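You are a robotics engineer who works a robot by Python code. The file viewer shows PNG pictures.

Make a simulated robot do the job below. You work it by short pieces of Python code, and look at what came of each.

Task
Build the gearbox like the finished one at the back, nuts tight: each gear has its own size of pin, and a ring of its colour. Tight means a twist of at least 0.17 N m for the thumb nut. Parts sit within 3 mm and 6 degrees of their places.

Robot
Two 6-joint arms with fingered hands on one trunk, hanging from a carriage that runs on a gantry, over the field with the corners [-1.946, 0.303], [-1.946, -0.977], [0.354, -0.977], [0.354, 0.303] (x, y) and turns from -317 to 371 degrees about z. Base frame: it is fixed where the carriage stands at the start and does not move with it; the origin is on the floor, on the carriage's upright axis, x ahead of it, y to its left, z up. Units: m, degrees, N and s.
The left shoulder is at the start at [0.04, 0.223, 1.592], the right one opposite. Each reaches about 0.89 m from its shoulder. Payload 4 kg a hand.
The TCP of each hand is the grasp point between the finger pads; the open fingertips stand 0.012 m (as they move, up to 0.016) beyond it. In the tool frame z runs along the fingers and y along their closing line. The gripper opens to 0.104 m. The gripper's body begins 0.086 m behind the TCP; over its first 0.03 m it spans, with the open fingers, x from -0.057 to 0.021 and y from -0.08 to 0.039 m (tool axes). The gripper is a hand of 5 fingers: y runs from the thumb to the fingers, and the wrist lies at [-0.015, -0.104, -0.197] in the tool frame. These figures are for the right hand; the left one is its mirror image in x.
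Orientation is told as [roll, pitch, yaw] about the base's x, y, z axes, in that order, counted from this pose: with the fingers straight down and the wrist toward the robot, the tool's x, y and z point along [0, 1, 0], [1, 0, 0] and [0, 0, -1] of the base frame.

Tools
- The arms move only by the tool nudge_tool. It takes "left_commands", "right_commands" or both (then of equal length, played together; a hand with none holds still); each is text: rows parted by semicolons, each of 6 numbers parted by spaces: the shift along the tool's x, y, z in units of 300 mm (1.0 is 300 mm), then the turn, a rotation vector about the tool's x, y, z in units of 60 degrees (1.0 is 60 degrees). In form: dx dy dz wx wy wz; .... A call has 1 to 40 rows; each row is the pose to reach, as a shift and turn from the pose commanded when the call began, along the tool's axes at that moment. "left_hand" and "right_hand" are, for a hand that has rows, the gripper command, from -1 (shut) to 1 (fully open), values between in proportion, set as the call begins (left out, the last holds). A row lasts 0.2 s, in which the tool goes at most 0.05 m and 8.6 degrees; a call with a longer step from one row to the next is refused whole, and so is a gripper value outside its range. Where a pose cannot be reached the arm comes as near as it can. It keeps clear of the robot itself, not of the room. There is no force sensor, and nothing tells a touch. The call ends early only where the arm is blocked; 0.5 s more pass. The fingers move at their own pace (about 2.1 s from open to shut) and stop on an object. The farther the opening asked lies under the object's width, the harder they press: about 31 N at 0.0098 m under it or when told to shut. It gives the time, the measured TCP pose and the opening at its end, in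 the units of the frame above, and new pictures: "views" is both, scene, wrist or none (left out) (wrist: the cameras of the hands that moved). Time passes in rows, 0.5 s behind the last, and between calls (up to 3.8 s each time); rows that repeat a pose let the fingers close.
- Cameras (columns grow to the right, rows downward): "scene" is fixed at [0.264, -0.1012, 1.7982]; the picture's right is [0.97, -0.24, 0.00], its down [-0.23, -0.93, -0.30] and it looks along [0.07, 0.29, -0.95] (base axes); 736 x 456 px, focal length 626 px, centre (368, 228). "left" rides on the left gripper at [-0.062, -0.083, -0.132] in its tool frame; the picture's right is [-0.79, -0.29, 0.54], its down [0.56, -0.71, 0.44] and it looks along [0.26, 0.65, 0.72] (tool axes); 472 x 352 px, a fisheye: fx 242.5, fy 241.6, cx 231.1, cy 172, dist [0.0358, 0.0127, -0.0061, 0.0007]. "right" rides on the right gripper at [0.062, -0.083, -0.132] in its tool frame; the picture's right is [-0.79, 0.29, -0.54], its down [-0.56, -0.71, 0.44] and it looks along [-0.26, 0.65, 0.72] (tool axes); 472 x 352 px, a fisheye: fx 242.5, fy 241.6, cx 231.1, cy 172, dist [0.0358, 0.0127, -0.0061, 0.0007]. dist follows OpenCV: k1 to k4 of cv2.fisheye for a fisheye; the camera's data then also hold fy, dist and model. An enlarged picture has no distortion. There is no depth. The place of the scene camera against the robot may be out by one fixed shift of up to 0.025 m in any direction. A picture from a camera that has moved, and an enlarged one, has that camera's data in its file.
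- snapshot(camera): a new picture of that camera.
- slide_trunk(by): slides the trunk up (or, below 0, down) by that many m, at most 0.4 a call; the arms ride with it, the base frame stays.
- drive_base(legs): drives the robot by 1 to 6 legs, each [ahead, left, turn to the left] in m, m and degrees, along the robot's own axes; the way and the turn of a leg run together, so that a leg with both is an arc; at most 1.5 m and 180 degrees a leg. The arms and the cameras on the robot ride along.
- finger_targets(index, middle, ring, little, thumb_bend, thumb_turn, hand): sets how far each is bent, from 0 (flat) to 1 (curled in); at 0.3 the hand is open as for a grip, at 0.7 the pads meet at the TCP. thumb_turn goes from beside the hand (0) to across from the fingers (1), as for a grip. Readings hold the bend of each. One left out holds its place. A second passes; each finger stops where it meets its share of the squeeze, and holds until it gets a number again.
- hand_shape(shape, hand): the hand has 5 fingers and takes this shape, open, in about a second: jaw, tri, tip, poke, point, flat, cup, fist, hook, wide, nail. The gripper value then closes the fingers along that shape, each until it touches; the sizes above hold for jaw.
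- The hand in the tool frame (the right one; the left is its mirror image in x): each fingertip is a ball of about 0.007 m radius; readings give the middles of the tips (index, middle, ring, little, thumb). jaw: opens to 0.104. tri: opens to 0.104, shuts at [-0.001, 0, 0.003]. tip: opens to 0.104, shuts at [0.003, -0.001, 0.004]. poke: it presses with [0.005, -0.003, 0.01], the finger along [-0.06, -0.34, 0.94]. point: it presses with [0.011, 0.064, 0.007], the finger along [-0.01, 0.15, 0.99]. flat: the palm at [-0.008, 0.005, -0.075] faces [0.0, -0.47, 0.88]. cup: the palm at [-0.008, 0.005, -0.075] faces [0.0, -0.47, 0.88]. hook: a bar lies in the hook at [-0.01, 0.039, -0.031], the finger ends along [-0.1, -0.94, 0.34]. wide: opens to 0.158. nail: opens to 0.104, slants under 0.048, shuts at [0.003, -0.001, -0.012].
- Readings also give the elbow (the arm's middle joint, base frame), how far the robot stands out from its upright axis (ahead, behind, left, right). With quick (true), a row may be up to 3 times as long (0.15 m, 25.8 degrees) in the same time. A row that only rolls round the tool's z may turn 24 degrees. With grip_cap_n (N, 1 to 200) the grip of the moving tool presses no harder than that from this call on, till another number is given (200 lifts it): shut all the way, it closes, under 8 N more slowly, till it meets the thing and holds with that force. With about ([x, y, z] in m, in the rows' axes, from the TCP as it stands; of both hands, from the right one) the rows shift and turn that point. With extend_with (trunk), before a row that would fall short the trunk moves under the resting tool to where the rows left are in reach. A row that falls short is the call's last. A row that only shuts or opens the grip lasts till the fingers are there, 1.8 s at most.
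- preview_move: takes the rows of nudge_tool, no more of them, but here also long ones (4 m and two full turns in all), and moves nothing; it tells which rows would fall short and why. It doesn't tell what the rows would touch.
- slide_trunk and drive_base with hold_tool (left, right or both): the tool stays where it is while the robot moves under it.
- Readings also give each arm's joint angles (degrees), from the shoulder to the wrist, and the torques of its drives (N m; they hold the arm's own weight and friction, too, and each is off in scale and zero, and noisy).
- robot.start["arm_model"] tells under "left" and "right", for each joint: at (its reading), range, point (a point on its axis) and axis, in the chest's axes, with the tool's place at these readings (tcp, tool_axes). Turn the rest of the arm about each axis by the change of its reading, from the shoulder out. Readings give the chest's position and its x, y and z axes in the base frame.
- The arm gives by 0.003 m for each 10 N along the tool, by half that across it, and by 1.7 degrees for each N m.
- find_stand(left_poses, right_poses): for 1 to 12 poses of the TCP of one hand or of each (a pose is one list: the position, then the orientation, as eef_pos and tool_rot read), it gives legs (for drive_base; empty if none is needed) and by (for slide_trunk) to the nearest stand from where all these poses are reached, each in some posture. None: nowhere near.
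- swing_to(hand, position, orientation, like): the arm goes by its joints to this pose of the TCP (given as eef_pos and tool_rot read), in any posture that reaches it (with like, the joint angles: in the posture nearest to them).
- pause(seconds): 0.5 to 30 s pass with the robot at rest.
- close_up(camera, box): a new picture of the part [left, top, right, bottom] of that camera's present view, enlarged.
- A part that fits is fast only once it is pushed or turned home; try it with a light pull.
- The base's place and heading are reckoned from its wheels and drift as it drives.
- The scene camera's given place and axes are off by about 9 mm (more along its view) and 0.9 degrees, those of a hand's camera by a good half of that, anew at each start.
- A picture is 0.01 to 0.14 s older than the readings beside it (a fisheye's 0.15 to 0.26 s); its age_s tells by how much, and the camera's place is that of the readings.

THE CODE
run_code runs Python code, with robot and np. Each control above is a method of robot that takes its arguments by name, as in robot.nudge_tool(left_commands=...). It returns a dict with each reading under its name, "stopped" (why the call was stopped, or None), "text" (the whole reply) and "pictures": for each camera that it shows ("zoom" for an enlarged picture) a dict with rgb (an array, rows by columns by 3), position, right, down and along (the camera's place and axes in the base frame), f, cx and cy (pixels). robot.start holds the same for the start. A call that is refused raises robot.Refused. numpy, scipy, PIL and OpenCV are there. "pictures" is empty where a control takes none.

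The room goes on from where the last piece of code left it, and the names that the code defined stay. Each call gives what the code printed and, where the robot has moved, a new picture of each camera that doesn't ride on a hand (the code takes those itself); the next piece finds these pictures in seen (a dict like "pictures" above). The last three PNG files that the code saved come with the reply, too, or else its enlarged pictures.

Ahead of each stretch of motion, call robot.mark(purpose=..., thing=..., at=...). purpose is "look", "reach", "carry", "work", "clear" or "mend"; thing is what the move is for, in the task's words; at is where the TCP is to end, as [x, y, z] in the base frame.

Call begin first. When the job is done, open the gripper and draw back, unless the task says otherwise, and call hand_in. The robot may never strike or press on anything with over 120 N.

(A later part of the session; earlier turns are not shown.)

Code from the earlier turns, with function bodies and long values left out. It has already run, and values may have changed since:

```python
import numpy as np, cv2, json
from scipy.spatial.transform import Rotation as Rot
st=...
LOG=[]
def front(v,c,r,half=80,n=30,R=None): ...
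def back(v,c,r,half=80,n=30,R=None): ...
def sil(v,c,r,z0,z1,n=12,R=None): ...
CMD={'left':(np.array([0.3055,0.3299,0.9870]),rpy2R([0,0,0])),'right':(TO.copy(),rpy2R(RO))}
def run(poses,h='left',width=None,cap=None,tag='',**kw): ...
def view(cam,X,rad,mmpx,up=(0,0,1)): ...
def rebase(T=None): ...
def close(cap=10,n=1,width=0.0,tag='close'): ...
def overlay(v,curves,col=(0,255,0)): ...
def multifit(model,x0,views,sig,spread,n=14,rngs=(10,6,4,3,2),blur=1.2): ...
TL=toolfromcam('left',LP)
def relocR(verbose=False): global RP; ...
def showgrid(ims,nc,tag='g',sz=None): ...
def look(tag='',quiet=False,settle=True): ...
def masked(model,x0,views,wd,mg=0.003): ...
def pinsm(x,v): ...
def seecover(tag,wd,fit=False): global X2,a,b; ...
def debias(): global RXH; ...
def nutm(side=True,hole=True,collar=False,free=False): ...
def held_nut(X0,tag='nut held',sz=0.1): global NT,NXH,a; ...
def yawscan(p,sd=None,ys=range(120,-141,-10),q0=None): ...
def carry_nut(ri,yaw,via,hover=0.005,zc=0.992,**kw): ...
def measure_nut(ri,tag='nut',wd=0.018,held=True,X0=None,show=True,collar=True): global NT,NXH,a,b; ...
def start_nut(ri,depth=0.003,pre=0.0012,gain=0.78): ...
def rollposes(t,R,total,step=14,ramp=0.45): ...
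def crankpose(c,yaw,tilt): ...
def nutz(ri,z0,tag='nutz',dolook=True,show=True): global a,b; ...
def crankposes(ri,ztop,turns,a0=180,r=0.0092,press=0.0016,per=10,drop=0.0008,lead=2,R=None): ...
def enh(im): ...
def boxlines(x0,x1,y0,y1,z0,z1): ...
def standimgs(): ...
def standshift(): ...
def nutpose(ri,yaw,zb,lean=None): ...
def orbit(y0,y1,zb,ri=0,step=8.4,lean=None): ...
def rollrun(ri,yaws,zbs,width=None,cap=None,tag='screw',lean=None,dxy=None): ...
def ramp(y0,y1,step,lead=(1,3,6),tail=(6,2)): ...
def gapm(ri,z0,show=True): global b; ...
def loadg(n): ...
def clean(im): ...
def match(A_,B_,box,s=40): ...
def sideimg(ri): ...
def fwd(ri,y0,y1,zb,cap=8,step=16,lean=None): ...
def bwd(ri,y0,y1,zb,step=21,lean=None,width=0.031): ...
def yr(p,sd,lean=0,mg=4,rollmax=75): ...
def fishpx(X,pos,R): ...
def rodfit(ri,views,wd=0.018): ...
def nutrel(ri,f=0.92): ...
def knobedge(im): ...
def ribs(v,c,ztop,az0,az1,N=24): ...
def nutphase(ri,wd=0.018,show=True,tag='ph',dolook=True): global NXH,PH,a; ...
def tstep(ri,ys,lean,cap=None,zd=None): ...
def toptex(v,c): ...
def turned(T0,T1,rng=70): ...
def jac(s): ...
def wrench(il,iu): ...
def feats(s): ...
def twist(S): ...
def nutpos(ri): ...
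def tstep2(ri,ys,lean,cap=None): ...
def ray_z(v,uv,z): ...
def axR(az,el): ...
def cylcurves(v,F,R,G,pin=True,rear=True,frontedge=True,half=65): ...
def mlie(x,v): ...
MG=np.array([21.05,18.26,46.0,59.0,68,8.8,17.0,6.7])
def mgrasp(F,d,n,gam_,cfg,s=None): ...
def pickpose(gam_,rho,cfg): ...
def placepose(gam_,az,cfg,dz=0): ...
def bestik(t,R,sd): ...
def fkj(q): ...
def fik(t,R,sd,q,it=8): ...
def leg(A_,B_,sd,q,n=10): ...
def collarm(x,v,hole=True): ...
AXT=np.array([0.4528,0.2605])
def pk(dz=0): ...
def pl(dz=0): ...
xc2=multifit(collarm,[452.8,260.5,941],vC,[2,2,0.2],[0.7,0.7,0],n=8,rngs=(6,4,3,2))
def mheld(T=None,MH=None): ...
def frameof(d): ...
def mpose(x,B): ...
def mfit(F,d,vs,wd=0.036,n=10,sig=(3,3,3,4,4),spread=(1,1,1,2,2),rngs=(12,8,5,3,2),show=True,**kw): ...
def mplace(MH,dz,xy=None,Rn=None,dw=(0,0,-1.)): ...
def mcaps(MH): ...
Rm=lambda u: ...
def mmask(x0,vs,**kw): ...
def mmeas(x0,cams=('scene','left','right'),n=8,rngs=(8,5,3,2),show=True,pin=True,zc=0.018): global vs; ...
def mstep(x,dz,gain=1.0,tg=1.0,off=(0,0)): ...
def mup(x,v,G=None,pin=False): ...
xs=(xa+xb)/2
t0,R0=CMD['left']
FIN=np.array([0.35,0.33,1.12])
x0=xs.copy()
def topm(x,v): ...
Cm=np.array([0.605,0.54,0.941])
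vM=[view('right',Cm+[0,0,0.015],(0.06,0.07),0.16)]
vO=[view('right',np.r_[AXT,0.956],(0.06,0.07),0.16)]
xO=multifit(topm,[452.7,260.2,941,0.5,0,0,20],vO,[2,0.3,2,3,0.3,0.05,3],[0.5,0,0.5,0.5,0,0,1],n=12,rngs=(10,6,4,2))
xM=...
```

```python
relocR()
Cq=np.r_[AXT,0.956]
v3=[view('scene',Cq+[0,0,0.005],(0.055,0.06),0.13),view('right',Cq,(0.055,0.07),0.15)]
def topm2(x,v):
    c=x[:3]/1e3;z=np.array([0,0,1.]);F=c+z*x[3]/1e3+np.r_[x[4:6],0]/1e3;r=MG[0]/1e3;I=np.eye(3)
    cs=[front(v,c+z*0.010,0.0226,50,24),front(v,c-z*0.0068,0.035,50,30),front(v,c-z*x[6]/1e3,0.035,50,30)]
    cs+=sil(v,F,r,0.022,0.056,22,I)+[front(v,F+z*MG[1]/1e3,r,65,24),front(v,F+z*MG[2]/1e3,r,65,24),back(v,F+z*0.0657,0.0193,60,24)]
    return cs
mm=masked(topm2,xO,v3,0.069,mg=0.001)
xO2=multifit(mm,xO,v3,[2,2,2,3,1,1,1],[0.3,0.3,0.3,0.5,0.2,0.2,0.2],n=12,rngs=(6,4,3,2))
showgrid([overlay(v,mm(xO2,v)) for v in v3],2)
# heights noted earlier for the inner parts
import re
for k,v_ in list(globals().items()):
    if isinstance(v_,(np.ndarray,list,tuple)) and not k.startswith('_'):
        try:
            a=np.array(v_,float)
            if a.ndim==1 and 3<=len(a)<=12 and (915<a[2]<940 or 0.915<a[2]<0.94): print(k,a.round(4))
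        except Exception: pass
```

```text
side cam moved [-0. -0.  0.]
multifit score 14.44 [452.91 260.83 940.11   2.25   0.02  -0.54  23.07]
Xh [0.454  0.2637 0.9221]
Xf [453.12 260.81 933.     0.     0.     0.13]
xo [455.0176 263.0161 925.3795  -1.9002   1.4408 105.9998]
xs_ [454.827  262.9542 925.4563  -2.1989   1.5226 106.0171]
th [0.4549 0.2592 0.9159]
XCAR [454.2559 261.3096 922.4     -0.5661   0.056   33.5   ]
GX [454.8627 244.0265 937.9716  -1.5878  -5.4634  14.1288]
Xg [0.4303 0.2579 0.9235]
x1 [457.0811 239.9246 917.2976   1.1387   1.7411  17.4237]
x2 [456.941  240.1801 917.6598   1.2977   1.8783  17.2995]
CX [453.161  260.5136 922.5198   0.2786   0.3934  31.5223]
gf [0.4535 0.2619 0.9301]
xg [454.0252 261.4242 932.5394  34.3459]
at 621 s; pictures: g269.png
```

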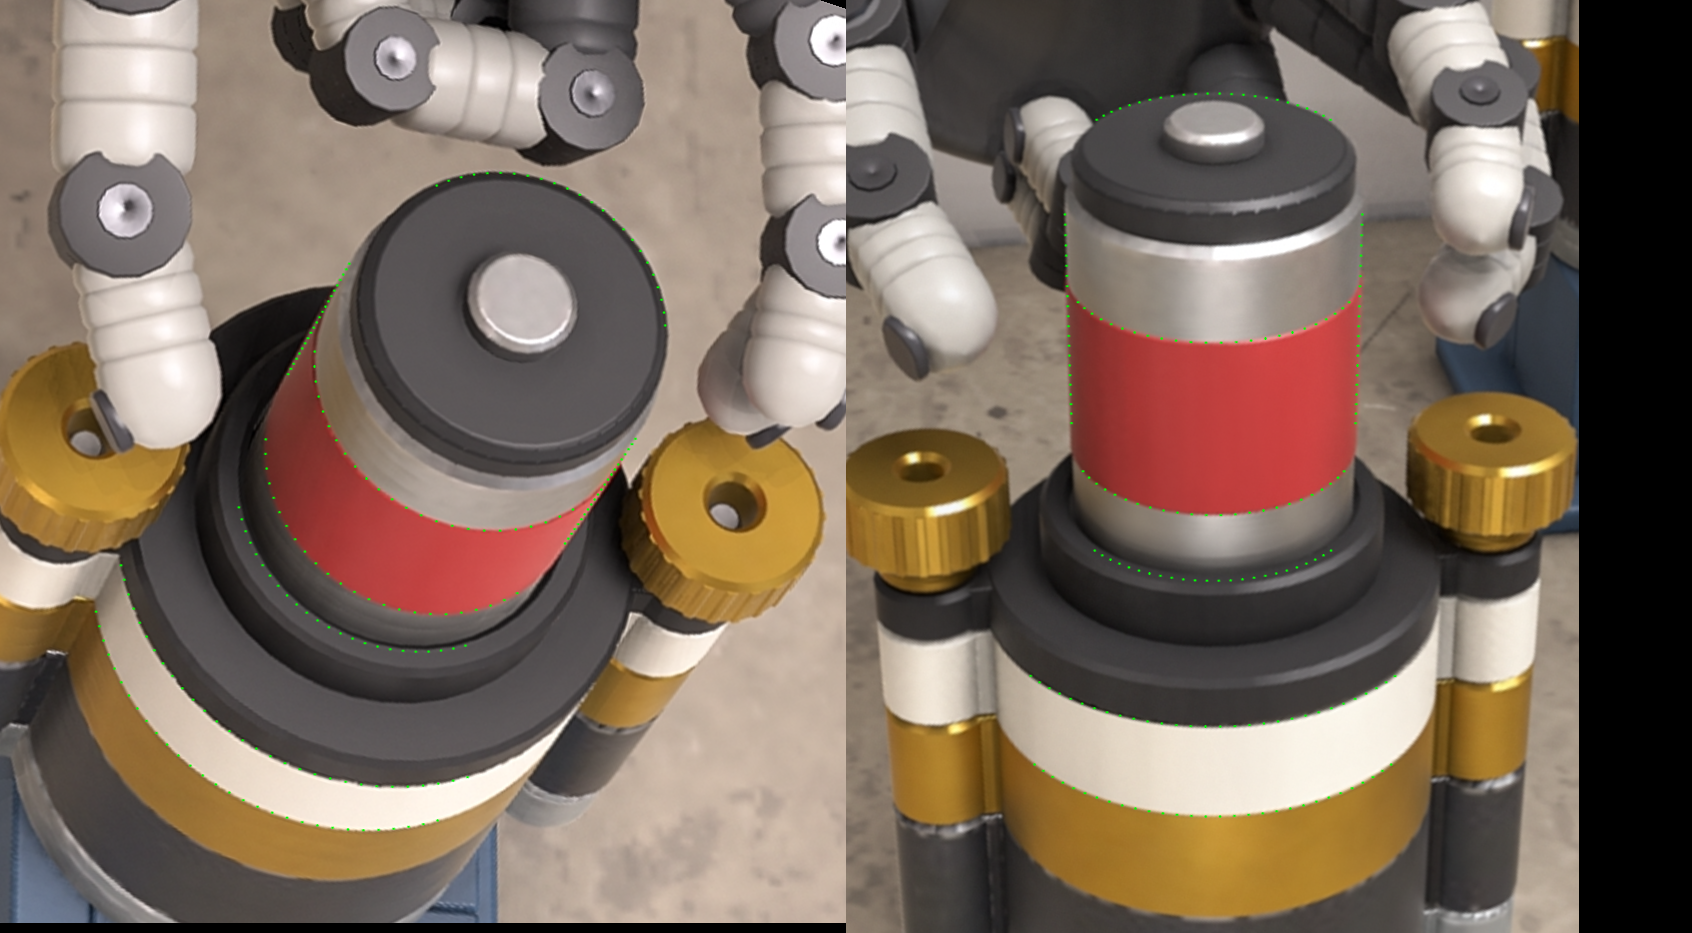

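```python
rebase();t0,R0=CMD['left'];dd=np.array([-0.001,0.0002,-0.0055])
robot.mark(purpose='work',thing='motor',at=[float(x) for x in t0+[0,0,-0.0015]])
TB=TL;WB=twist([LOG[-1][1],LOG[-2][1]]);print('before',WB.round(2))
close(cap=28,n=1)
run([(t0+dd*0.35,R0),(t0+dd*0.7,R0),(t0+dd,R0)],tag='press motor 2')
def mstate(tag,wd=0.04,x0=None):
    look(tag);print(st['left_fingertips'],st['left_gripper_width']);print('wrench-before',(twist([LOG[-1][1],LOG[-2][1]])-WB).round(2),'tool moved',((TL[0]-TB[0])*1e3).round(2));relocR()
    v3=[view('scene',Cq+[0,0,0.005],(0.055,0.06),0.13),view('right',Cq,(0.055,0.07),0.15)]
    x0=np.r_[xO2,0,0] if x0 is None else x0
    mm=masked(topm3,x0,v3,wd,mg=0.001);x=multifit(mm,x0,v3,[2,2,2,3,1,1,0.1,2,2],[0.3,0.3,0.3,0.8,0.2,0.2,0,0.5,0.5],n=12,rngs=(8,6,4,3,2))
    print('cover',x[:3].round(2),'motor over cover %.2f'%x[3],'abs %.2f'%(x[2]+x[3]),'offset',x[4:6].round(2),'tilt',x[7:].round(2))
    showgrid([overlay(v,mm(x,v)) for v in v3],2);return x
def topm3(x,v):
    c=x[:3]/1e3;z=np.array([0,0,1.]);F=c+z*x[3]/1e3+np.r_[x[4:6],0]/1e3;r=MG[0]/1e3;I=Rot.from_rotvec([x[7],x[8],0],degrees=True).as_matrix();u=I[:,2]
    cs=[front(v,c+z*0.010,0.0226,50,24),front(v,c-z*0.0068,0.035,50,30),front(v,c-z*x[6]/1e3,0.035,50,30)]
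    cs+=sil(v,F,r,0.022,0.056,22,I)+[front(v,F+u*MG[1]/1e3,r,65,24,I),front(v,F+u*MG[2]/1e3,r,65,24,I),back(v,F+u*0.0657,0.0193,60,24,I)]
    return cs
xP=mstate('pressed 2')
```

```text
before [ 2.15  2.66  0.09  0.03 -0.08 -0.88]
close rows 1 cmd [0.453  0.263  0.9874] [-71.2  -0.3   7.8] read-cmd [1.1 1.1 0. ] [ 0.04  0.1  -0.07] w 0.0311 chest z 1.4685 t 622.9
  tips [-0.0076, 0.0227, 0.0045] [0.01, 0.0231, 0.0025] [-0.0004, -0.0263, 0.0028]
press motor 2 rows 3 cmd [0.452  0.2632 0.9819] [-71.2  -0.3   7.8] read-cmd [2.5 1.8 3.4] [ 0.06 -0.1   0.03] w 0.0314 chest z 1.4684 t 623.8
loc left 4 tiles 49 pts med 0.123 d [ 0.15 -1.13  2.05] [-0.018 -0.137  0.074] sd [0.23 0.19 0.27]
  tool(vis)-cmd [ 1.55 -0.01  3.83] [-0.03 -0.34 -0.04] vis-read [-0.9 -1.8  0.4]
[[-0.0075, 0.0236, 0.004], [0.01, 0.0231, 0.0025], [0.0269, -0.0051, -0.066], [0.0423, -0.0066, -0.0711], [-0.0008, -0.0259, 0.0031]] 0.0312
wrench-before [-1.74 -0.15 -5.93  0.   -0.   -0.  ] tool moved [ 0.55  0.19 -1.67]
  side cam moved [0.7 0.2 0.2]
multifit score 14.37 [452.91 260.85 940.1    1.2   -0.06  -0.72  23.08  -0.32  -0.17]
cover [452.91 260.85 940.1 ] motor over cover 1.20 abs 941.30 offset [-0.06 -0.72] tilt [-0.32 -0.17]
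at 624 s; pictures: scene, g270.png
```

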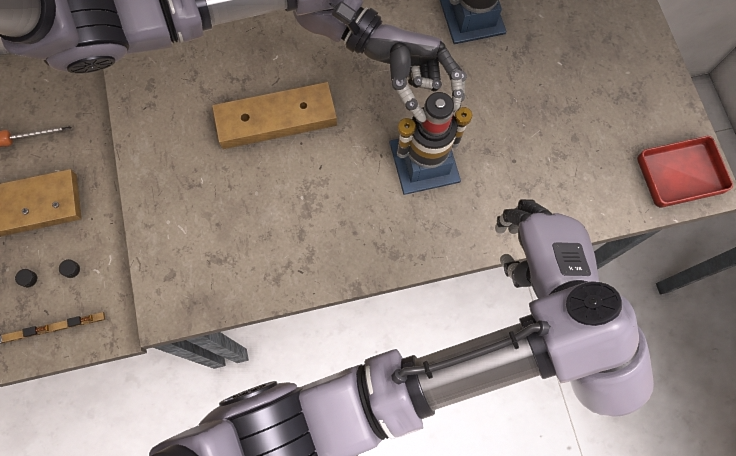

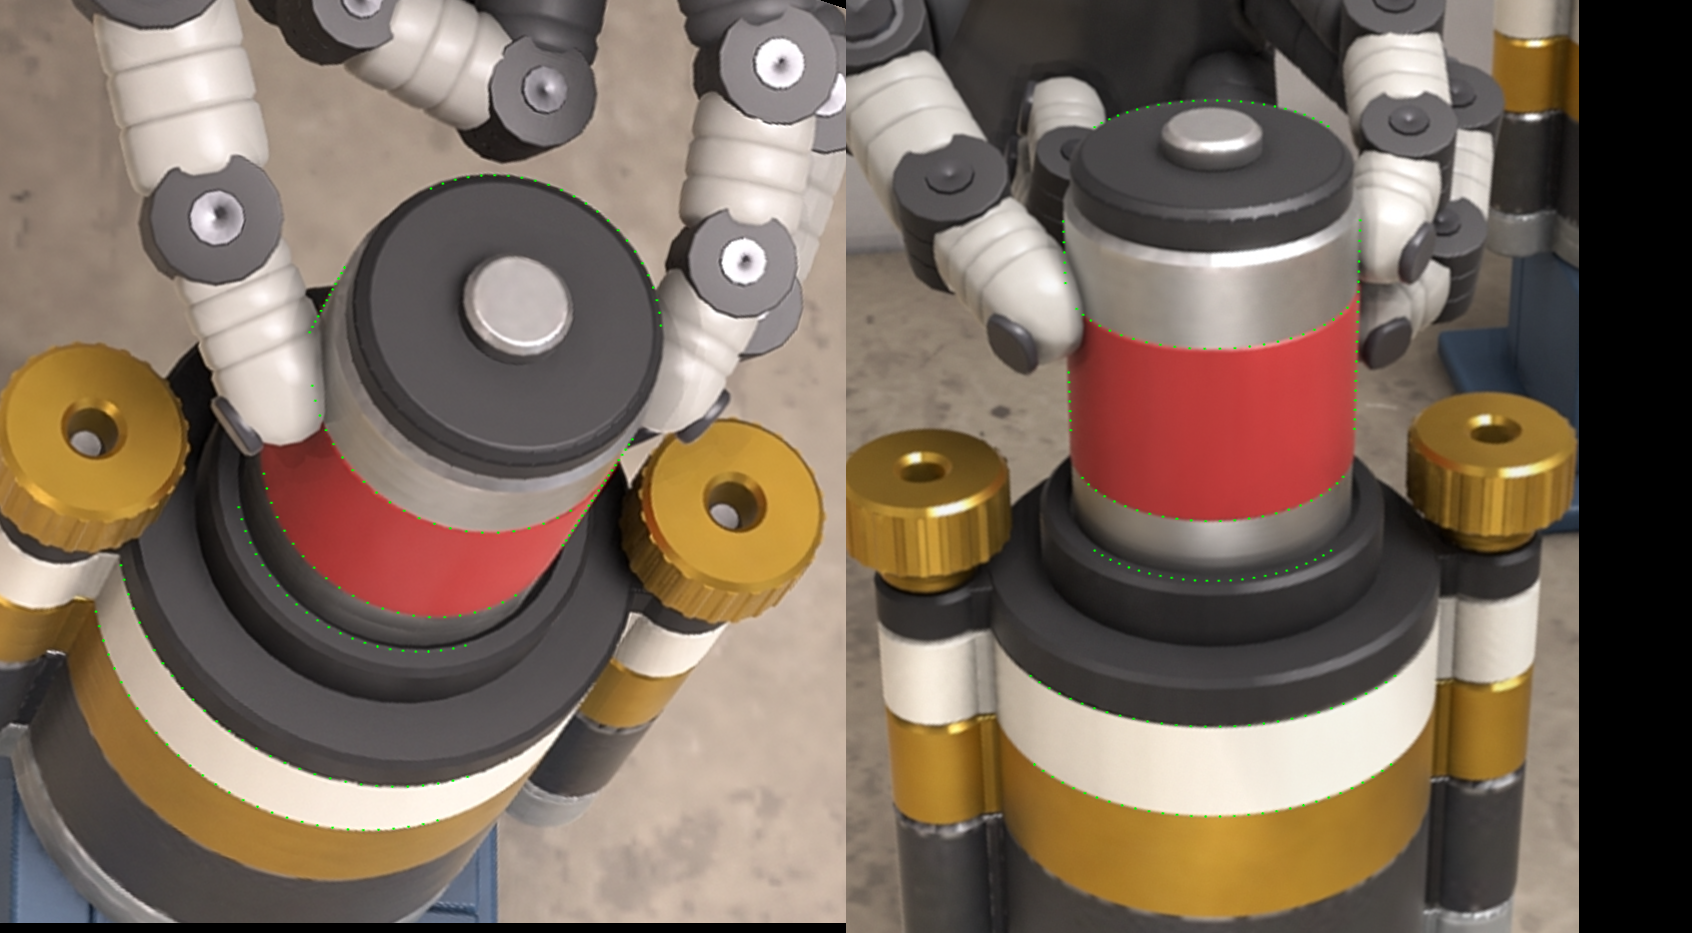

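```python
t0,R0=CMD['left'];dd=np.array([-0.0012,0.0,-0.005])
run([(t0+dd*0.5,R0),(t0+dd,R0)],tag='press motor 3')
xP3=mstate('pressed 3',x0=xP)
```

```text
!!! off [0.0044 0.0015 0.0069] [-0.3525 -0.7613 -0.3779]
time: 625.0
left_eef_pos: [0.4552, 0.2647, 0.9838]
left_tool_rot: [-71.6, -1.0, 7.4]
left_gripper_width: 0.031
left_shape: tri
left_bend: [0.57, 0.58, 1.0, 1.0, 0.57, 1.0]
left_fingertips: [[-0.0075, 0.0236, 0.004], [0.01, 0.0231, 0.0025], [0.0269, -0.0051, -0.066], [0.0423, -0.0066, -0.0711], [-0.0022, -0.0254, 0.0028]]
left_joint angles: [9.5, 20.9, 0.0, 72.3, 98.2, -50.8, -9.5]
left_joint torques: [3.87, 7.44, -0.03, 0.62, -2.47, 0.51, -0.57]
left_elbow: [0.0344, 0.3805, 1.1569]
right_eef_pos: [0.4732, 0.0375, 1.0484]
right_tool_rot: [10.1, -18.0, 76.4]
right_gripper_width: 0.0239
right_shape: tri
right_bend: [0.61, 0.61, 0.95, 0.96, 0.6, 1.0]
right_fingertips: [[0.0069, 0.0191, 0.0033], [-0.0096, 0.0197, 0.0045], [-0.0262, -0.0077, -0.0549], [-0.0417, -0.0088, -0.0628], [-0.0002, -0.0203, 0.0024]]
right_joint angles: [31.3, -11.1, 0.0, 73.3, 45.1, -91.7, -61.5]
right_joint torques: [18.47, -2.69, 0.75, 7.54, 0.42, 0.31, 0.07]
right_elbow: [0.1627, -0.1202, 1.1986]
left joints allow a turn about the tool's z of: [30.0, -130.0]
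trunk travel left (down, up): [-0.642, 0.158]
robot x, y, heading: [-0.0793, 0.0304, 1.0]
stands out: [0.629, 0.094, 0.459, 0.288]
chest position: [-0.0824, 0.0311, 1.4686]
chest axes: [[0.9998, 0.0196, 0.0008], [-0.0196, 0.9998, 0.0003], [-0.0008, -0.0003, 1.0]]
Traceback (most recent call last):
  File "code321", line 2, in <module>
    run([(t0+dd*0.5,R0),(t0+dd,R0)],tag='press motor 3')
    ~~~^^^^^^^^^^^^^^^^^^^^^^^^^^^^^^^^^^^^^^^^^^^^^^^^^
RuntimeError: move fell short
at 625 s; pictures: scene
```

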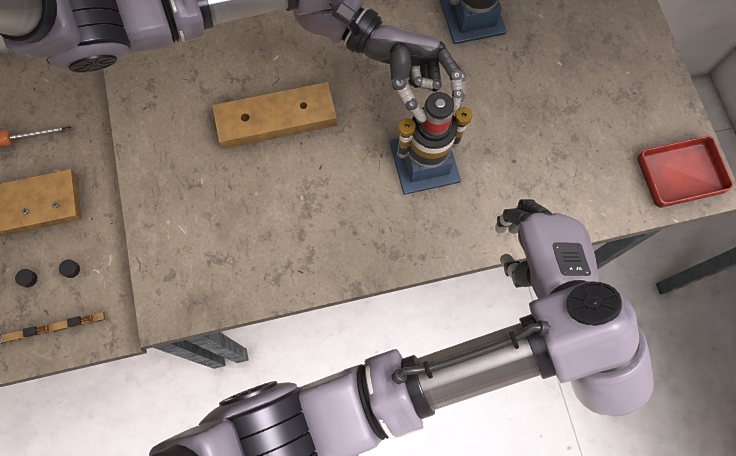

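```python
print(CMD['left'][0],t0+dd,LOG[-1][0],st['time'],st.get('stopped'))
CMD['left']=(t0+dd,R0)
xP3=mstate('pressed 3',x0=xP)
```

```text
[0.4508 0.2632 0.9769] [0.4508 0.2632 0.9769] press motor 3 625.0 None
loc left 4 tiles 46 pts med 0.143 d [ 1.06 -0.5   3.91] [-0.019 -0.176  0.065] sd [0.25 0.23 0.28]
!! locate differs [ 0.0015 -0.0004  0.0042]
  tool(vis)-cmd [1.69 0.92 3.54] [-0.3 -0.6 -0.3] vis-read [-2.8 -0.5 -3.4]
[[-0.0079, 0.0228, 0.0044], [0.0101, 0.0237, 0.002], [0.0265, -0.0042, -0.0668], [0.0423, -0.0066, -0.0711], [-0.0022, -0.0254, 0.0028]] 0.0308
wrench-before [  0.56   2.3  -16.2   -0.     0.01   0.18] tool moved [-0.51  1.12 -6.96]
  side cam moved [ 0.1  0.1 -0.1]
multifit score 14.20 [452.92 260.85 940.11   1.18  -0.04  -0.67  23.08  -0.29  -0.08]
cover [452.92 260.85 940.11] motor over cover 1.18 abs 941.29 offset [-0.04 -0.67] tilt [-0.29 -0.08]
at 626 s; pictures: scene, g271.png
```

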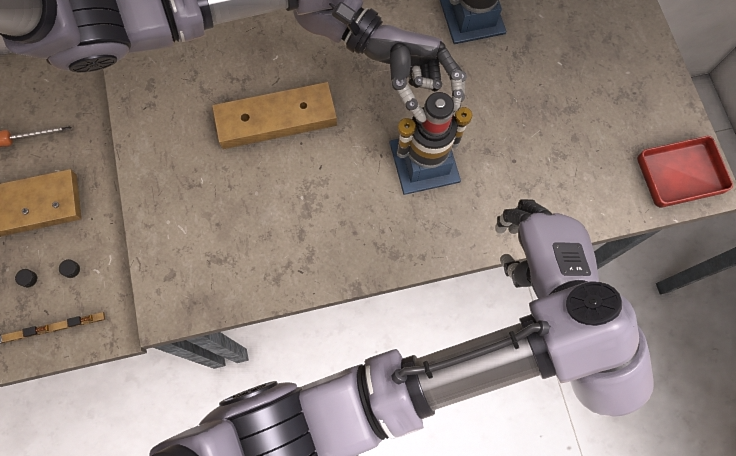

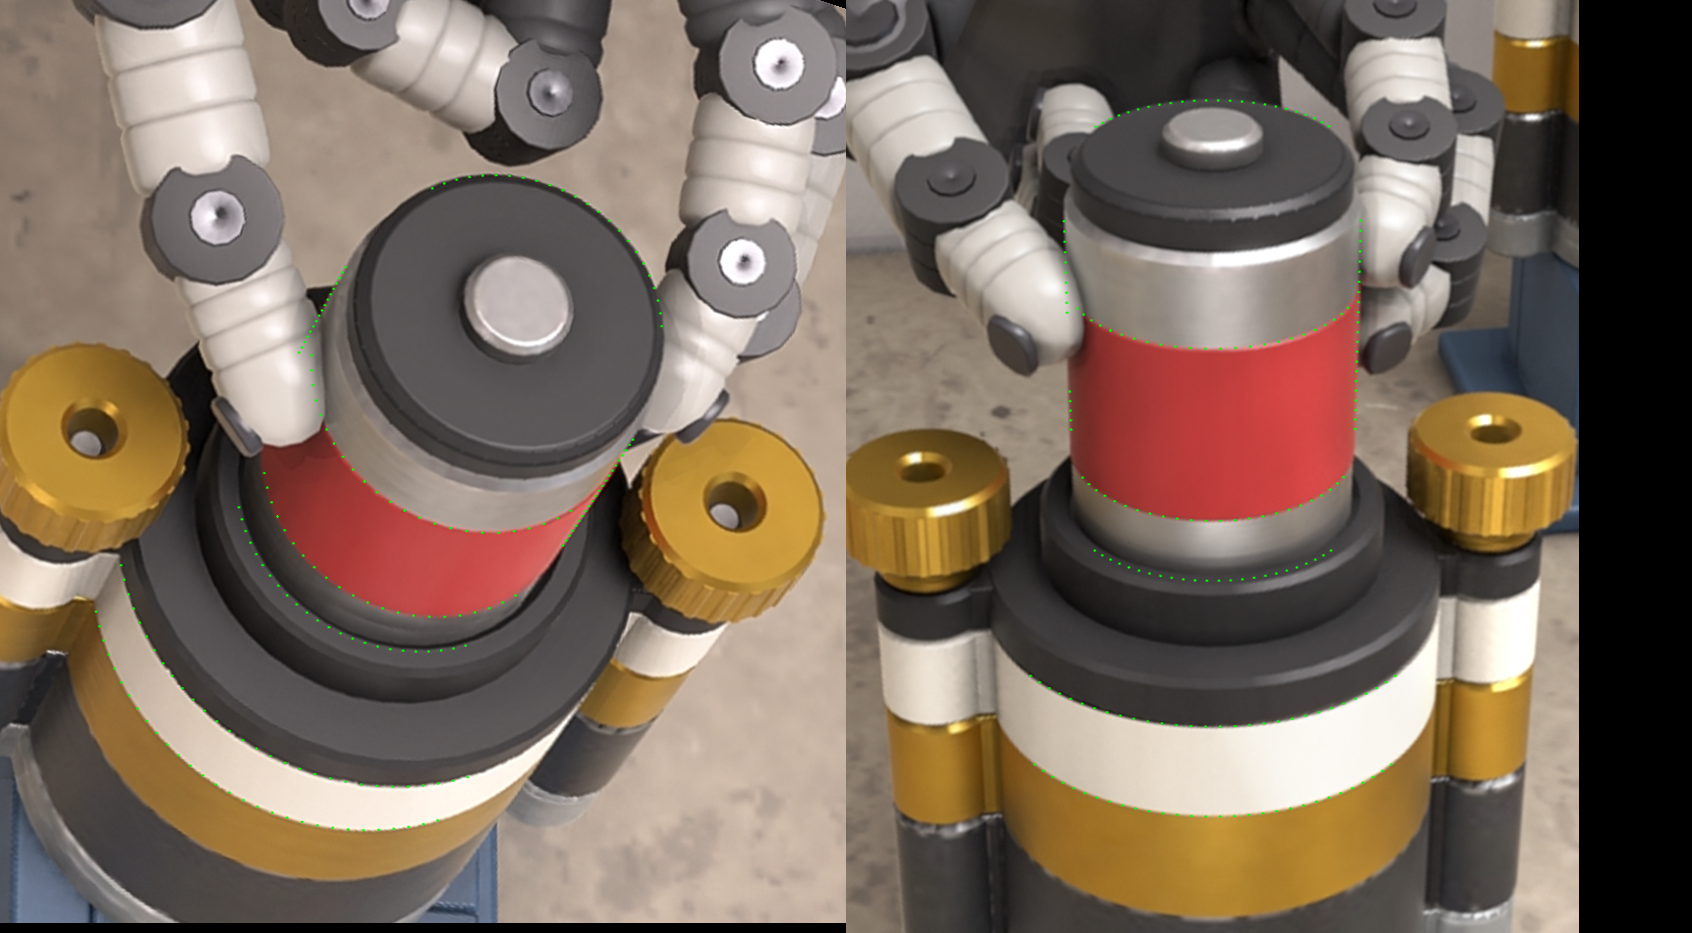

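```python
t0,R0=CMD['left'];tg=np.array([0.453,0.263,0.9892]);dd=tg-t0
run([(t0+dd*0.4,R0),(t0+dd*0.75,R0),(tg,R0)],tag='light pull')
xP4=mstate('pull',x0=xP3)
```

```text
light pull rows 3 cmd [0.453  0.263  0.9892] [-71.2  -0.3   7.8] read-cmd [ 0.1  1.4 -1.3] [0.22 0.22 0.13] w 0.0301 chest z 1.4681 t 626.5
loc left 4 tiles 53 pts med 0.100 d [-0.45 -1.25 -0.46] [0.118 0.061 0.09 ] sd [0.2  0.2  0.23]
  tool(vis)-cmd [-0.46  0.37 -1.67] [0.25 0.29 0.23] vis-read [-0.5 -1.  -0.5]
[[-0.0078, 0.0248, 0.0042], [0.0098, 0.0238, 0.0048], [0.0265, -0.0042, -0.0668], [0.0423, -0.0066, -0.0711], [0.0012, -0.0269, 0.0035]] 0.0301
wrench-before [-1.8   0.06  4.45  0.01 -0.03 -0.21] tool moved [-0.51  0.32  0.14]
  side cam moved [-0.6 -0.5  0.4]
multifit score 14.53 [452.14 261.   940.35   1.21  -0.08  -0.73  23.06  -0.34  -0.56]
cover [452.14 261.   940.35] motor over cover 1.21 abs 941.56 offset [-0.08 -0.73] tilt [-0.34 -0.56]
at 627 s; pictures: scene, g272.png
```

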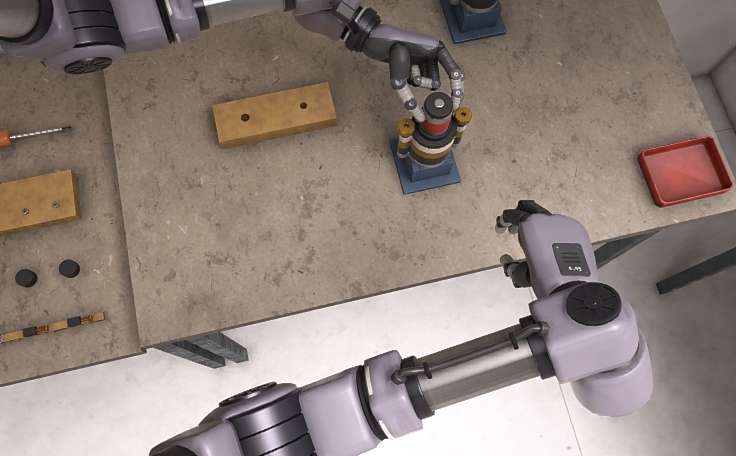

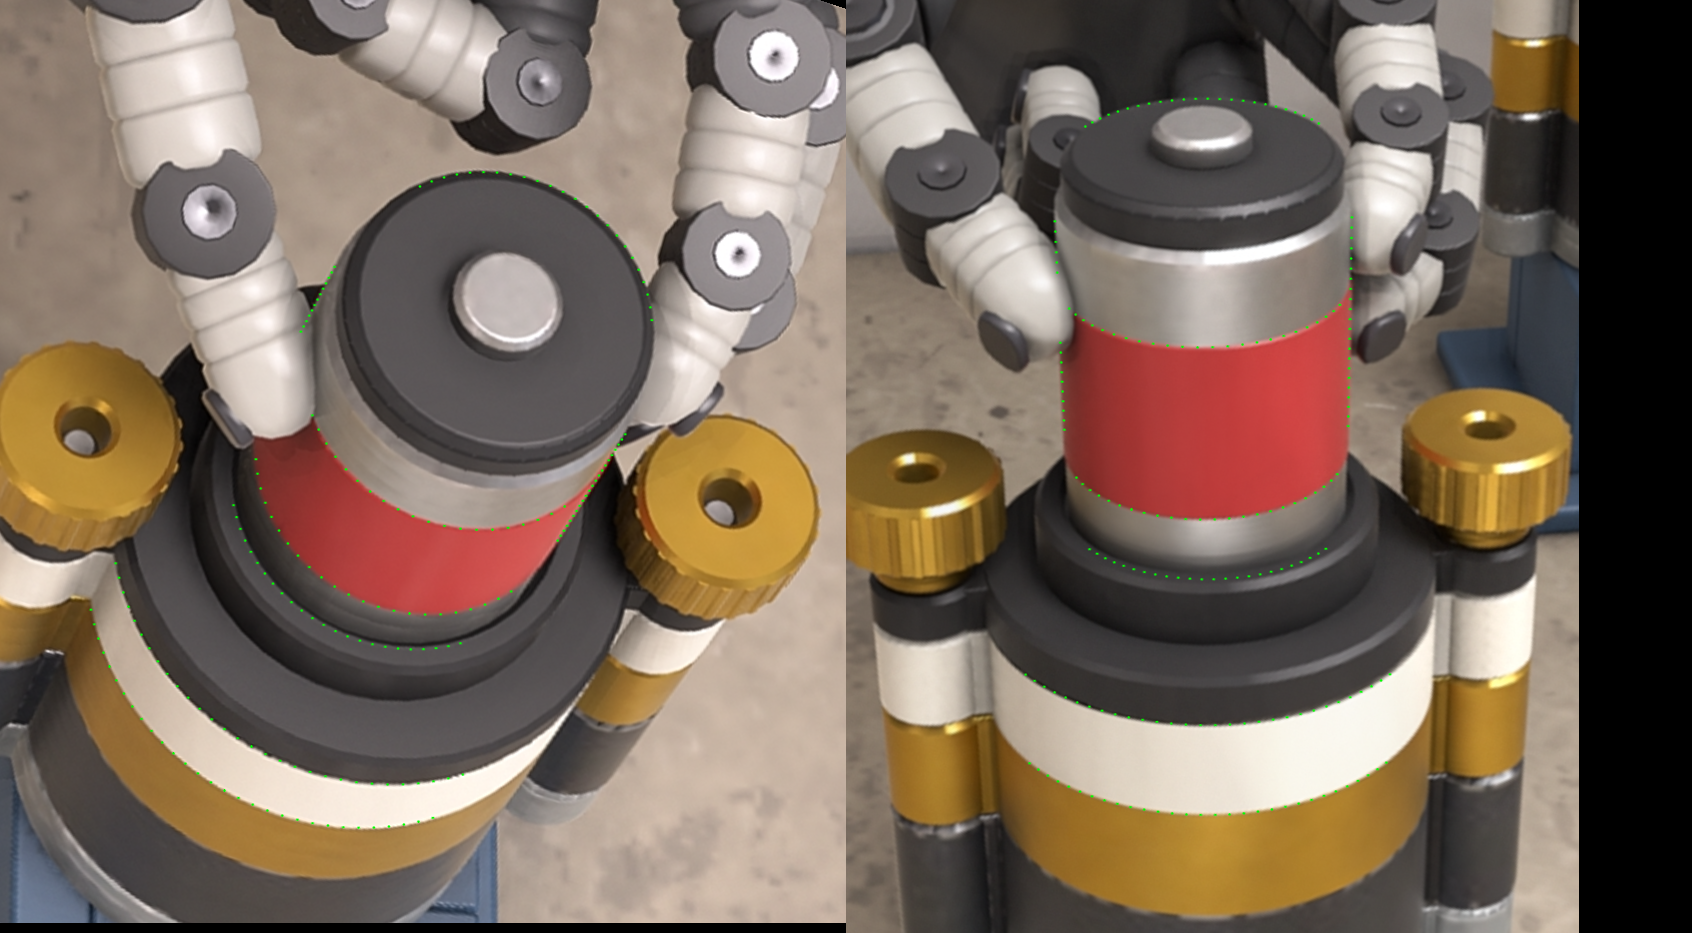

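```python
for i,(tg_,s) in enumerate(LOG[:232]):
    if tg_=='pause': continue
    try: w_=twist([s])[:3].round(1)
    except Exception as e: w_=None
    print(i,tg_,s['time'],s['left_eef_pos'],s['left_gripper_width'],w_)
```

```text
y b2 112.0 [0.4448, 0.2791, 0.916] 0.0064 [ 0.2 -0.   0.1]
45 insert b2 113.1 [0.449, 0.2788, 0.9084] 0.0063 [ 1.2  0.  -1.5]
46 release 114.0 [0.4488, 0.2795, 0.9076] 0.0108 [-0.5 -0.1  0.7]
47 release 114.7 [0.4488, 0.2796, 0.9077] 0.0203 [-0.1 -0.2 -0. ]
48 reach b4 118.2 [0.1584, 0.0893, 0.8225] 0.0305 [-0.4  0.4  0.7]
49 down 119.1 [0.157, 0.0899, 0.8188] 0.0259 [ 0.2  0.2 -0.2]
50 close 120.9 [0.1573, 0.09, 0.8187] 0.0096 [ 0.1 -0.4 -0.8]
51 carry b4 124.7 [0.457, 0.2421, 0.9182] 0.01 [0.  0.3 0.1]
52 insert b4 126.0 [0.4595, 0.2421, 0.9106] 0.0092 [ 0.7 -0.3 -0.7]
53 release 127.3 [0.4576, 0.2428, 0.9056] 0.0183 [ 0.  0. -0.]
54 reach b3 130.7 [0.1442, 0.1456, 0.8231] 0.0279 [-0.5  0.4  1.1]
55 down 131.4 [0.1418, 0.147, 0.8194] 0.0243 [-0.1  0.2  0.1]
56 close 133.5 [0.1416, 0.1476, 0.8182] 0.0101 [ 0.2 -0.4 -0.9]
57 carry b3 136.9 [0.4301, 0.2578, 0.9206] 0.0092 [ 0.3  0.1 -0.6]
58  137.4 [0.4298, 0.2578, 0.9207] 0.0092 [-0.1  0.1  0.4]
59 insert b3 138.6 [0.4336, 0.2577, 0.9122] 0.0098 [0.1 0.7 0.2]
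61 release 140.8 [0.4337, 0.2578, 0.9123] 0.02 [0.1 0.1 0.1]
62 reach b1 146.9 [0.3639, 0.2243, 0.8234] 0.027 [-0.5 -1.   0.9]
64 down 148.1 [0.3628, 0.2203, 0.8173] 0.0248 [ 0.5  0.2 -0.4]
65 close 149.8 [0.3628, 0.2205, 0.8175] 0.0068 [ 0.  -0.4  0.1]
66 carry b1 152.9 [0.4731, 0.2642, 0.9178] 0.0065 [ 0.2 -0.5  0.7]
68 insert b1 154.5 [0.4749, 0.2646, 0.9118] 0.0077 [ 0.7  0.8 -1. ]
70 release 156.8 [0.4755, 0.2634, 0.9106] 0.0151 [-0.1 -0.3  0.1]
71 over bring 159.3 [0.6734, 0.2572, 0.9694] 0.0866 [ 0.1 -0.3  0.4]
72 slide 161.5 [0.6733, 0.2572, 0.8614] 0.0866 [ 0.7  0.5 -0.4]
74 down 163.1 [0.6711, 0.2583, 0.82] 0.0814 [-0.6 -0.4  0.8]
75 close 164.8 [0.6709, 0.2585, 0.8199] 0.0639 [ 0.2 -0.2  0.3]
76 carry bring 167.9 [0.4533, 0.2603, 0.9774] 0.064 [-0.3  0.1  3.1]
78 start bring 169.7 [0.4543, 0.2631, 0.969] 0.0639 [0.7 1.7 2. ]
80 lower bring 172.3 [0.4544, 0.2619, 0.9139] 0.064 [-0.2  1.5  3.6]
82 lower bring 173.9 [0.4546, 0.2626, 0.8917] 0.0639 [2.1 2.2 1.1]
83 release 175.9 [0.4547, 0.2629, 0.8917] 0.0832 [-0.2 -0.1 -0. ]
85 reach c3m 180.2 [0.3733, 0.125, 0.8295] 0.0729 [ 0.2  0.1 -0.3]
87 down 181.6 [0.3715, 0.1237, 0.8206] 0.0588 [-0.1 -0.1  0.3]
89 close 183.8 [0.3715, 0.1238, 0.8207] 0.0463 [ 0.1 -0.3 -0.2]
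90 lift 184.8 [0.3704, 0.1255, 0.8276] 0.046 [-0.3 -0.4  1.9]
92 carry c3m 189.2 [0.4543, 0.2598, 0.9223] 0.0467 [0.6 0.3 0.8]
94 insert c3m 190.8 [0.4537, 0.2594, 0.9104] 0.0467 [0.5 0.5 1. ]
96 release 193.1 [0.4568, 0.2604, 0.9109] 0.0602 [ 0.1  0.1 -0.3]
97 slide 194.8 [0.4566, 0.2595, 0.981] 0.0602 [-0.6 -0.7  0.6]
98 reach y1 197.1 [0.3106, 0.2384, 0.8215] 0.0335 [ 0.3  0.3 -0.4]
100 down 198.3 [0.311, 0.2416, 0.814] 0.0293 [ 0.9  0.7 -1.1]
101 close 200.2 [0.3114, 0.2417, 0.8145] 0.0099 [ 0.4  0.7 -0.5]
102 carry y1 203.2 [0.4739, 0.2731, 0.9378] 0.0102 [ 0.6  0.7 -0.7]
104 insert y1 204.8 [0.4729, 0.2723, 0.925] 0.0094 [ 0.3  0.8 -0.4]
106 release 206.6 [0.4727, 0.2718, 0.9248] 0.0188 [-0.  -0.1  0.1]
107 reach y2 209.9 [0.1561, 0.3106, 0.8208] 0.0281 [-0.1  0.5 -0.5]
109 down 211.0 [0.1576, 0.3077, 0.8133] 0.0258 [ 0.4  0.1 -0.8]
110 close 212.7 [0.1573, 0.3075, 0.8135] 0.0104 [ 0.3  0.3 -0.8]
111 carry y2 215.9 [0.4402, 0.2712, 0.931] 0.0101 [ 0.6  0.5 -0.9]
113 insert y2 217.4 [0.4395, 0.2703, 0.9238] 0.0096 [ 0.2 -0.  -0.1]
115 release 219.8 [0.4397, 0.27, 0.9233] 0.0199 [-0.3 -0.2 -0.1]
116 reach y3 225.0 [0.0793, 0.0986, 0.8234] 0.0294 [-0.3  0.5  0.8]
118 down 226.4 [0.0768, 0.1025, 0.8142] 0.0265 [-0.1 -0.1 -2.1]
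119 close 228.1 [0.0763, 0.1024, 0.8141] 0.0082 [ 0.6 -0.6 -1.7]
120 carry y3 232.8 [0.4573, 0.2435, 0.932] 0.0079 [ 0.1 -0.1 -0. ]
122 insert y3 234.3 [0.4577, 0.2425, 0.9264] 0.0084 [ 0.9  1.2 -0.8]
124 release 236.6 [0.4578, 0.2426, 0.9266] 0.0188 [-0.1 -0.  -0.1]
125 reach yring 239.7 [0.4477, 0.4718, 0.8384] 0.0885 [-0.4 -0.2  0.4]
127 down 241.0 [0.4518, 0.4722, 0.8152] 0.0816 [-0.3  0.1  0.5]
128 close 242.7 [0.4515, 0.4722, 0.8149] 0.0642 [ 0.2  0.4 -0.1]
129 carry yring 245.8 [0.4568, 0.2617, 0.9734] 0.0629 [-0.4 -0.5  2.7]
131 start yring 247.5 [0.4559, 0.2629, 0.9642] 0.0625 [ 0.4 -1.   0. ]
133 lower yring 249.4 [0.4562, 0.263, 0.9272] 0.062 [2.9 0.5 1.5]
135 lower yring 250.8 [0.4568, 0.2635, 0.9118] 0.0616 [ 0.9 -0.1  1.5]
136 release 252.2 [0.4573, 0.2637, 0.9114] 0.0773 [-0.1  0.1 -0.1]
138 reach c3s 256.2 [0.0988, 0.2871, 0.8247] 0.0709 [-0.2  0.  -0.2]
140 down 257.5 [0.1001, 0.2886, 0.8178] 0.0571 [-0.2 -0.1 -0. ]
142 close 259.6 [0.1001, 0.2885, 0.8178] 0.0465 [ 0.2  0.6 -0.8]
143 lift 260.5 [0.0994, 0.2864, 0.8268] 0.0461 [-0.   0.7  0.1]
145 carry c3s 265.4 [0.4576, 0.2593, 0.9404] 0.0469 [0.6 0.8 0.7]
147 insert c3s 267.0 [0.4545, 0.2599, 0.9312] 0.0469 [0.3 0.2 1.3]
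149 release 269.3 [0.455, 0.2604, 0.9324] 0.0598 [-0.2 -0.3  0.2]
150 reach w1 272.1 [0.3556, 0.283, 0.8205] 0.0549 [-0.1 -1.1  1.1]
152 down 273.5 [0.3561, 0.2843, 0.8144] 0.033 [-0.  -0.1  0.2]
154 close 275.3 [0.3565, 0.2834, 0.8134] 0.0105 [-0.5  0.2 -2.1]
155 carry w1 278.0 [0.469, 0.2707, 0.9507] 0.0111 [ 0.4 -0.2 -0.3]
157 insert w1 279.6 [0.4716, 0.2698, 0.9425] 0.0112 [ 0.6 -0.2 -2.2]
159 release 282.0 [0.4718, 0.2707, 0.9403] 0.0237 [-0.1 -0.4  0.3]
160 reach w3 285.2 [0.1381, 0.1973, 0.8209] 0.0355 [ 0.5  0.4 -0.7]
162 down 286.6 [0.1374, 0.1963, 0.8122] 0.0265 [-0.7 -0.5 -1.4]
164 close 288.4 [0.1371, 0.1961, 0.8123] 0.014 [ 0.   0.6 -3.7]
165 carry w3 290.1 [0.208, 0.2148, 0.9432] 0.0139 [ 0.3  0.6 -0.2]
167 carry w3 293.0 [0.4428, 0.2689, 0.9865] 0.0139 [ 0.4  0.2 -0.7]
168 carry w3 294.1 [0.4409, 0.2705, 0.9485] 0.0139 [ 0.4 -0.1  0.3]
170 insert w3 295.5 [0.4411, 0.269, 0.9459] 0.0139 [0.2 0.2 0.2]
172 insert w3 296.8 [0.4409, 0.269, 0.9409] 0.0139 [ 0.3  0.1 -0.4]
174 centre 297.7 [0.4411, 0.2688, 0.9391] 0.0139 [ 0.1  0.4 -1. ]
175 release 299.6 [0.441, 0.2688, 0.9391] 0.0213 [ 0.  -0.1 -0. ]
176 reach w2 303.6 [0.1894, 0.1699, 0.8203] 0.0351 [-1.   0.3  1.2]
178 down 305.0 [0.1909, 0.1719, 0.8134] 0.0286 [ 0.5 -0.1 -0.6]
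180 close 307.3 [0.1909, 0.1717, 0.8135] 0.0147 [ 0.1 -0.3 -1.3]
181 carry w2 310.6 [0.458, 0.246, 0.9484] 0.0001 [ 0.8  0.2 -1. ]
183 reach w2 again 315.3 [0.3817, 0.2037, 0.8201] 0.0355 [ 0.1  0.1 -0.6]
185 down 316.9 [0.3812, 0.2014, 0.8134] 0.0285 [ 0.  -0.  -0.6]
187 ease 318.1 [0.3805, 0.2037, 0.8134] 0.0264 [ 0.1  0.4 -0.2]
189 close 320.0 [0.3818, 0.2047, 0.8121] 0.0132 [-0.5 -0.3 -2.1]
190 lift 320.8 [0.3809, 0.2047, 0.8199] 0.0127 [-0.3 -0.6  0.6]
193 carry w2 328.0 [0.4549, 0.2429, 0.9468] 0.0134 [-0.5  0.1  0.5]
195 insert w2 329.1 [0.4552, 0.2435, 0.9469] 0.0133 [ 0.6 -0.2 -0.9]
197 insert w2 330.6 [0.4563, 0.244, 0.9415] 0.0132 [ 0.9 -0.1 -1.2]
199 release 332.9 [0.4562, 0.2439, 0.9414] 0.0205 [-0.  -0.1 -0.2]
200 up 333.9 [0.4627, 0.2383, 0.9777] 0.0205 [-0.3 -0.3 -0.3]
201 reach wring 336.3 [0.5527, 0.197, 0.8369] 0.0892 [ 1.3  0.9 -1.6]
203 down 337.7 [0.5515, 0.1977, 0.8152] 0.0819 [ 0.9  0.1 -0.8]
204 close 339.2 [0.5514, 0.1976, 0.8152] 0.0627 [-0.1  0.1 -0.1]
205 carry wring 342.4 [0.4544, 0.2585, 0.9747] 0.0626 [ 0.7  0.9 -1.1]
207 start wring 344.0 [0.454, 0.2616, 0.9636] 0.0626 [ 0.4 -0.   0.6]
209 lower wring 345.8 [0.4543, 0.2609, 0.945] 0.0631 [0.  0.1 0.2]
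211 lower wring 347.3 [0.4554, 0.2611, 0.9325] 0.0608 [ 1.   0.9 -1.9]
213 release 349.3 [0.4548, 0.2612, 0.9309] 0.0781 [ 0.  -0.4  0.3]
214 reach cover 352.3 [0.5876, 0.3557, 0.8316] 0.0781 [0.1 0.2 0.4]
216 down 353.9 [0.5859, 0.3573, 0.8212] 0.0633 [-0.6 -0.2  1.3]
218 close 355.6 [0.5856, 0.3578, 0.8211] 0.0496 [-0.5 -0.2 -0.3]
220 lift cover 357.2 [0.5872, 0.3587, 0.8349] 0.0453 [ 0.3  0.5 -0.7]
222 carry cover 361.5 [0.452, 0.263, 0.9788] 0.045 [-0.3 -0.3  0.4]
224 start cover 363.2 [0.4548, 0.2615, 0.9701] 0.045 [-0.  -0.1  0.4]
226 lower cover 364.8 [0.4543, 0.2603, 0.9535] 0.0445 [ 1.1  0.  -1.2]
228 release 367.0 [0.4542, 0.2603, 0.9532] 0.0586 [-0.   0.1 -0.2]
229 reach n2 369.6 [0.6811, 0.1198, 0.9096] 0.0585 [0.1 0.2 0.4]
230 slide 371.4 [0.681, 0.1196, 0.8448] 0.0585 [ 0.7  0.2 -0.9]
at 627 s; pictures: none, as the robot has not moved
```

```python
for i,(tg_,s) in enumerate(LOG[:46]):
    try: w_=twist([s])[:3].round(1)
    except Exception as e: w_=None
    print(i,tg_,s['time'],s['left_eef_pos'],s['left_tool_rot'],s['left_gripper_width'],w_)
import os,glob
fs=sorted(glob.glob('*.png'),key=os.path.getmtime);print(os.getcwd(),[f for f in fs if not f[0].isdigit()][:140])
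```

```text
0  1.6 [0.3052, 0.3294, 0.986] [0.0, 0.0, 0.0] 0.1035 [ 1.  -0.2 -1.1]
1  3.2 [0.3051, 0.3292, 0.9856] [0.0, 0.0, 0.0] 0.1035 [ 0.3  0.1 -0.3]
2  6.6 [0.3051, 0.3293, 0.9856] [0.0, 0.0, 0.0] 0.1035 [-0.1 -0.2 -0. ]
3  7.5 [0.3051, 0.3292, 0.9856] [0.0, 0.0, 0.0] 0.1037 [-0.1 -0.2 -0. ]
4  9.1 [0.325, 0.2374, 0.9864] [0.0, 0.0, 4.0] 0.1037 [-0.2 -0.3  0. ]
5 hover bearing 11.4 [0.4494, 0.097, 0.8463] [-0.1, -0.1, -19.8] 0.0458 [ 0.4  0.1 -0.3]
6 down 12.4 [0.4503, 0.0997, 0.8123] [0.1, 0.2, -20.0] 0.0459 [-0.3  0.  -0.3]
7 close 13.1 [0.45, 0.1001, 0.8124] [0.1, 0.3, -20.0] 0.0357 [-0.7 -0.  -0.1]
8 close 14.0 [0.4499, 0.0999, 0.8126] [0.1, 0.3, -20.0] 0.0242 [ 1.6 -0.6 -4. ]
9 carry bearing 17.5 [0.454, 0.2635, 0.9003] [0.2, 0.1, 48.9] 0.0232 [0.  0.1 0.4]
10 lower bearing 18.7 [0.4535, 0.2622, 0.8823] [-1.8, -0.7, 49.0] 0.0232 [ 1.6  0.5 -5.8]
11 release 20.4 [0.4548, 0.2634, 0.8814] [-1.8, -1.0, 48.9] 0.0381 [-0.  -0.3 -3.5]
12 hover c4 24.1 [0.2385, 0.2756, 0.8736] [0.2, -0.9, -11.1] 0.0722 [-1.2  0.3  1.8]
13 down 24.7 [0.2373, 0.277, 0.8687] [0.1, -0.9, -11.1] 0.0647 [-0.9  0.1  1.3]
14 close 26.4 [0.2376, 0.2769, 0.8688] [0.1, -0.9, -11.0] 0.0456 [ 0.2 -0.3 -0.3]
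15 carry c4 29.9 [0.4525, 0.2635, 0.9513] [0.1, -0.8, 50.4] 0.0295 [-0.5 -0.3  0.5]
16  35.8 [0.4525, 0.2634, 0.9512] [0.1, -0.8, 50.4] 0.0 [-0.2 -0.   0.1]
17 left up 40.0 [0.3423, 0.1709, 1.0604] [0.0, 0.1, -60.2] 0.0294 [-0.2  0.3  0.4]
18  40.9 [0.3423, 0.1711, 1.0604] [0.0, 0.1, -60.2] 0.0294 [-0.  -0.2 -0.5]
19  44.5 [0.3424, 0.1712, 1.0604] [0.1, 0.1, -60.2] 0.0294 [-0.1 -0.1 -0.4]
20  48.7 [0.6381, -0.701, 1.0613] [0.0, 0.1, -133.9] 0.0294 [ 0.4 -0.5 -0.7]
21  54.1 [0.639, -0.7018, 0.6598] [0.0, 0.1, -133.9] 0.0294 [-0.3  0.4  0.3]
22  58.0 [0.638, -0.7006, 0.3942] [0.0, 0.1, -133.9] 0.0294 [ 0.3 -0.  -1.3]
23 astride shaft 60.0 [0.6382, -0.7004, 0.3938] [0.1, 0.1, -133.9] 0.0294 [ 0.1 -0.4 -0.9]
24 down 61.3 [0.6382, -0.7007, 0.3938] [0.1, 0.1, -133.9] 0.0294 [-0.2 -0.1 -0.3]
25 close 64.3 [0.6381, -0.7005, 0.3937] [0.1, 0.1, -133.9] 0.0294 [-0.2 -0.1 -0.2]
26 lift 66.0 [0.6379, -0.7002, 0.3937] [0.0, 0.1, -133.9] 0.0294 [ 0.1 -0.3 -0.9]
27  67.0 [0.6381, -0.7003, 0.3937] [0.0, 0.1, -133.9] 0.0294 [ 0.  -0.2 -0.4]
28  68.0 [0.6381, -0.7002, 0.3937] [0.0, 0.1, -133.9] 0.0294 [ 0.  -0.2 -0.5]
29 upright 72.8 [0.6375, -0.7013, 0.3942] [0.0, 0.1, -133.9] 0.0294 [ 0.1  0.1 -0.5]
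30  78.2 [0.6396, -0.7004, 0.7939] [0.1, 0.1, -133.9] 0.0294 [-0.2 -0.4  0. ]
31  80.7 [0.6379, -0.7, 0.9501] [0.0, 0.1, -133.9] 0.0294 [-0.4 -0.1  0.5]
32  87.5 [-0.1659, 0.1907, 0.9509] [0.1, 0.2, 7.8] 0.0294 [-0.2 -0.1 -0.3]
33 shaft over bearing 89.5 [-0.166, 0.1907, 0.9508] [0.0, 0.2, 7.8] 0.0294 [ 0.  -0.2 -0.6]
34 align 90.4 [-0.166, 0.1908, 0.9509] [0.1, 0.2, 7.8] 0.0294 [-0.  -0.3 -0.7]
35 insert 92.1 [-0.1662, 0.1906, 0.9508] [0.0, 0.2, 7.8] 0.0294 [ 0.1 -0.2 -0.7]
36 release c4 94.3 [-0.1659, 0.1905, 0.9507] [0.0, 0.2, 7.8] 0.0294 [ 0.   0.1 -0.4]
37  96.2 [-0.1661, 0.1919, 1.0579] [0.1, 0.2, 7.8] 0.0294 [-0.4 -0.3  0.7]
38  99.7 [0.3553, 0.1543, 1.0584] [0.0, 0.2, -62.9] 0.0294 [ 0.3 -0.7 -0.8]
39  102.6 [0.3552, 0.1542, 1.0583] [0.0, 0.2, -62.9] 0.0294 [-0.1  0.  -0.1]
40 reach b2 105.0 [0.2848, 0.0962, 0.8213] [-0.1, -2.1, -30.1] 0.0334 [ 1.4 -0.7 -2.6]
41 down 105.7 [0.2828, 0.0968, 0.8139] [0.4, -1.9, -29.6] 0.0286 [ 0.7 -0.2 -1.8]
42 close 107.6 [0.2828, 0.0965, 0.8139] [0.4, -1.9, -29.7] 0.0064 [ 0.4 -0.2 -0.8]
43 lift 108.7 [0.2831, 0.0975, 0.8231] [0.4, -1.9, -29.5] 0.0064 [ 0.9 -0.5 -1.7]
44 carry b2 112.0 [0.4448, 0.2791, 0.916] [0.2, -1.8, -9.6] 0.0064 [ 0.2 -0.   0.1]
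45 insert b2 113.1 [0.449, 0.2788, 0.9084] [-1.2, -1.8, -9.6] 0.0063 [ 1.2  0.  -1.5]
/workdir/runs/start0 ['b.png', 'c.png', 'a.png', 'SM0.png', 'SM0s.png', 'o1.png', 'r1.png', 'g001.png', 'g002.png', 'g003.png', 'g004.png', 'g005.png', 'g006.png', 'g007.png', 'g008.png', 'g009.png', 'v010.png', 'g011.png', 'v012.png', 'v013.png', 'g014.png', 'g015.png', 'g016.png', 'g017.png', 'g018.png', 'g019.png', 'g020.png', 'g021.png', 'v022.png', 'g023.png', 'g024.png', 'g025.png', 'g026.png', 'g027.png', 'g028.png', 'g029.png', 'g030.png', 'g031.png', 'v032.png', 'v033.png', 'v034.png', 'v035.png', 'v036.png', 'v037.png', 'g038.png', 'g039.png', 'v040.png', 'g041.png', 'v042.png', 'v043.png', 'v044.png', 'g045.png', 'g046.png', 'g047.png', 'g048.png', 'g049.png', 'g050.png', 'g051.png', 'g052.png', 'g053.png', 'g054.png', 'v055.png', 'g056.png', 'g057.png', 'g058.png', 'g059.png', 'g060.png', 'v061.png', 'g062.png', 'v063.png', 'g064.png', 'v065.png', 'g066.png', 'g067.png', 'v068.png', 'g069.png', 'g070.png', 'g071.png', 'g072.png', 'g073.png', 'g074.png', 'g075.png', 'g076.png', 'v077.png', 'g078.png', 'g079.png', 'g080.png', 'g081.png', 'g082.png', 'g083.png', 'g084.png', 'g085.png', 'g086.png', 'g087.png', 'g088.png', 'g089.png', 'g090.png', 'g091.png', 'g092.png', 'g093.png', 'g094.png', 'g095.png', 'g096.png', 'g097.png', 'g098.png', 'g099.png', 'g100.png', 'g101.png', 'g102.png', 'g103.png', 'g104.png', 'g105.png', 'g106.png', 'g107.png', 'g108.png', 'g109.png', 'g110.png', 'g111.png', 'g112.png', 'g113.png', 'g114.png', 'g115.png', 'g116.png', 'g117.png', 'g118.png', 'g119.png', 'g120.png', 'g121.png', 'g122.png', 'g123.png', 'g124.png', 'g125.png', 'g126.png', 'g127.png', 'g128.png', 'g129.png', 'g130.png', 'g131.png', 'g132.png', 'g133.png']
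at 627 s; pictures: none, as the robot has not moved
```

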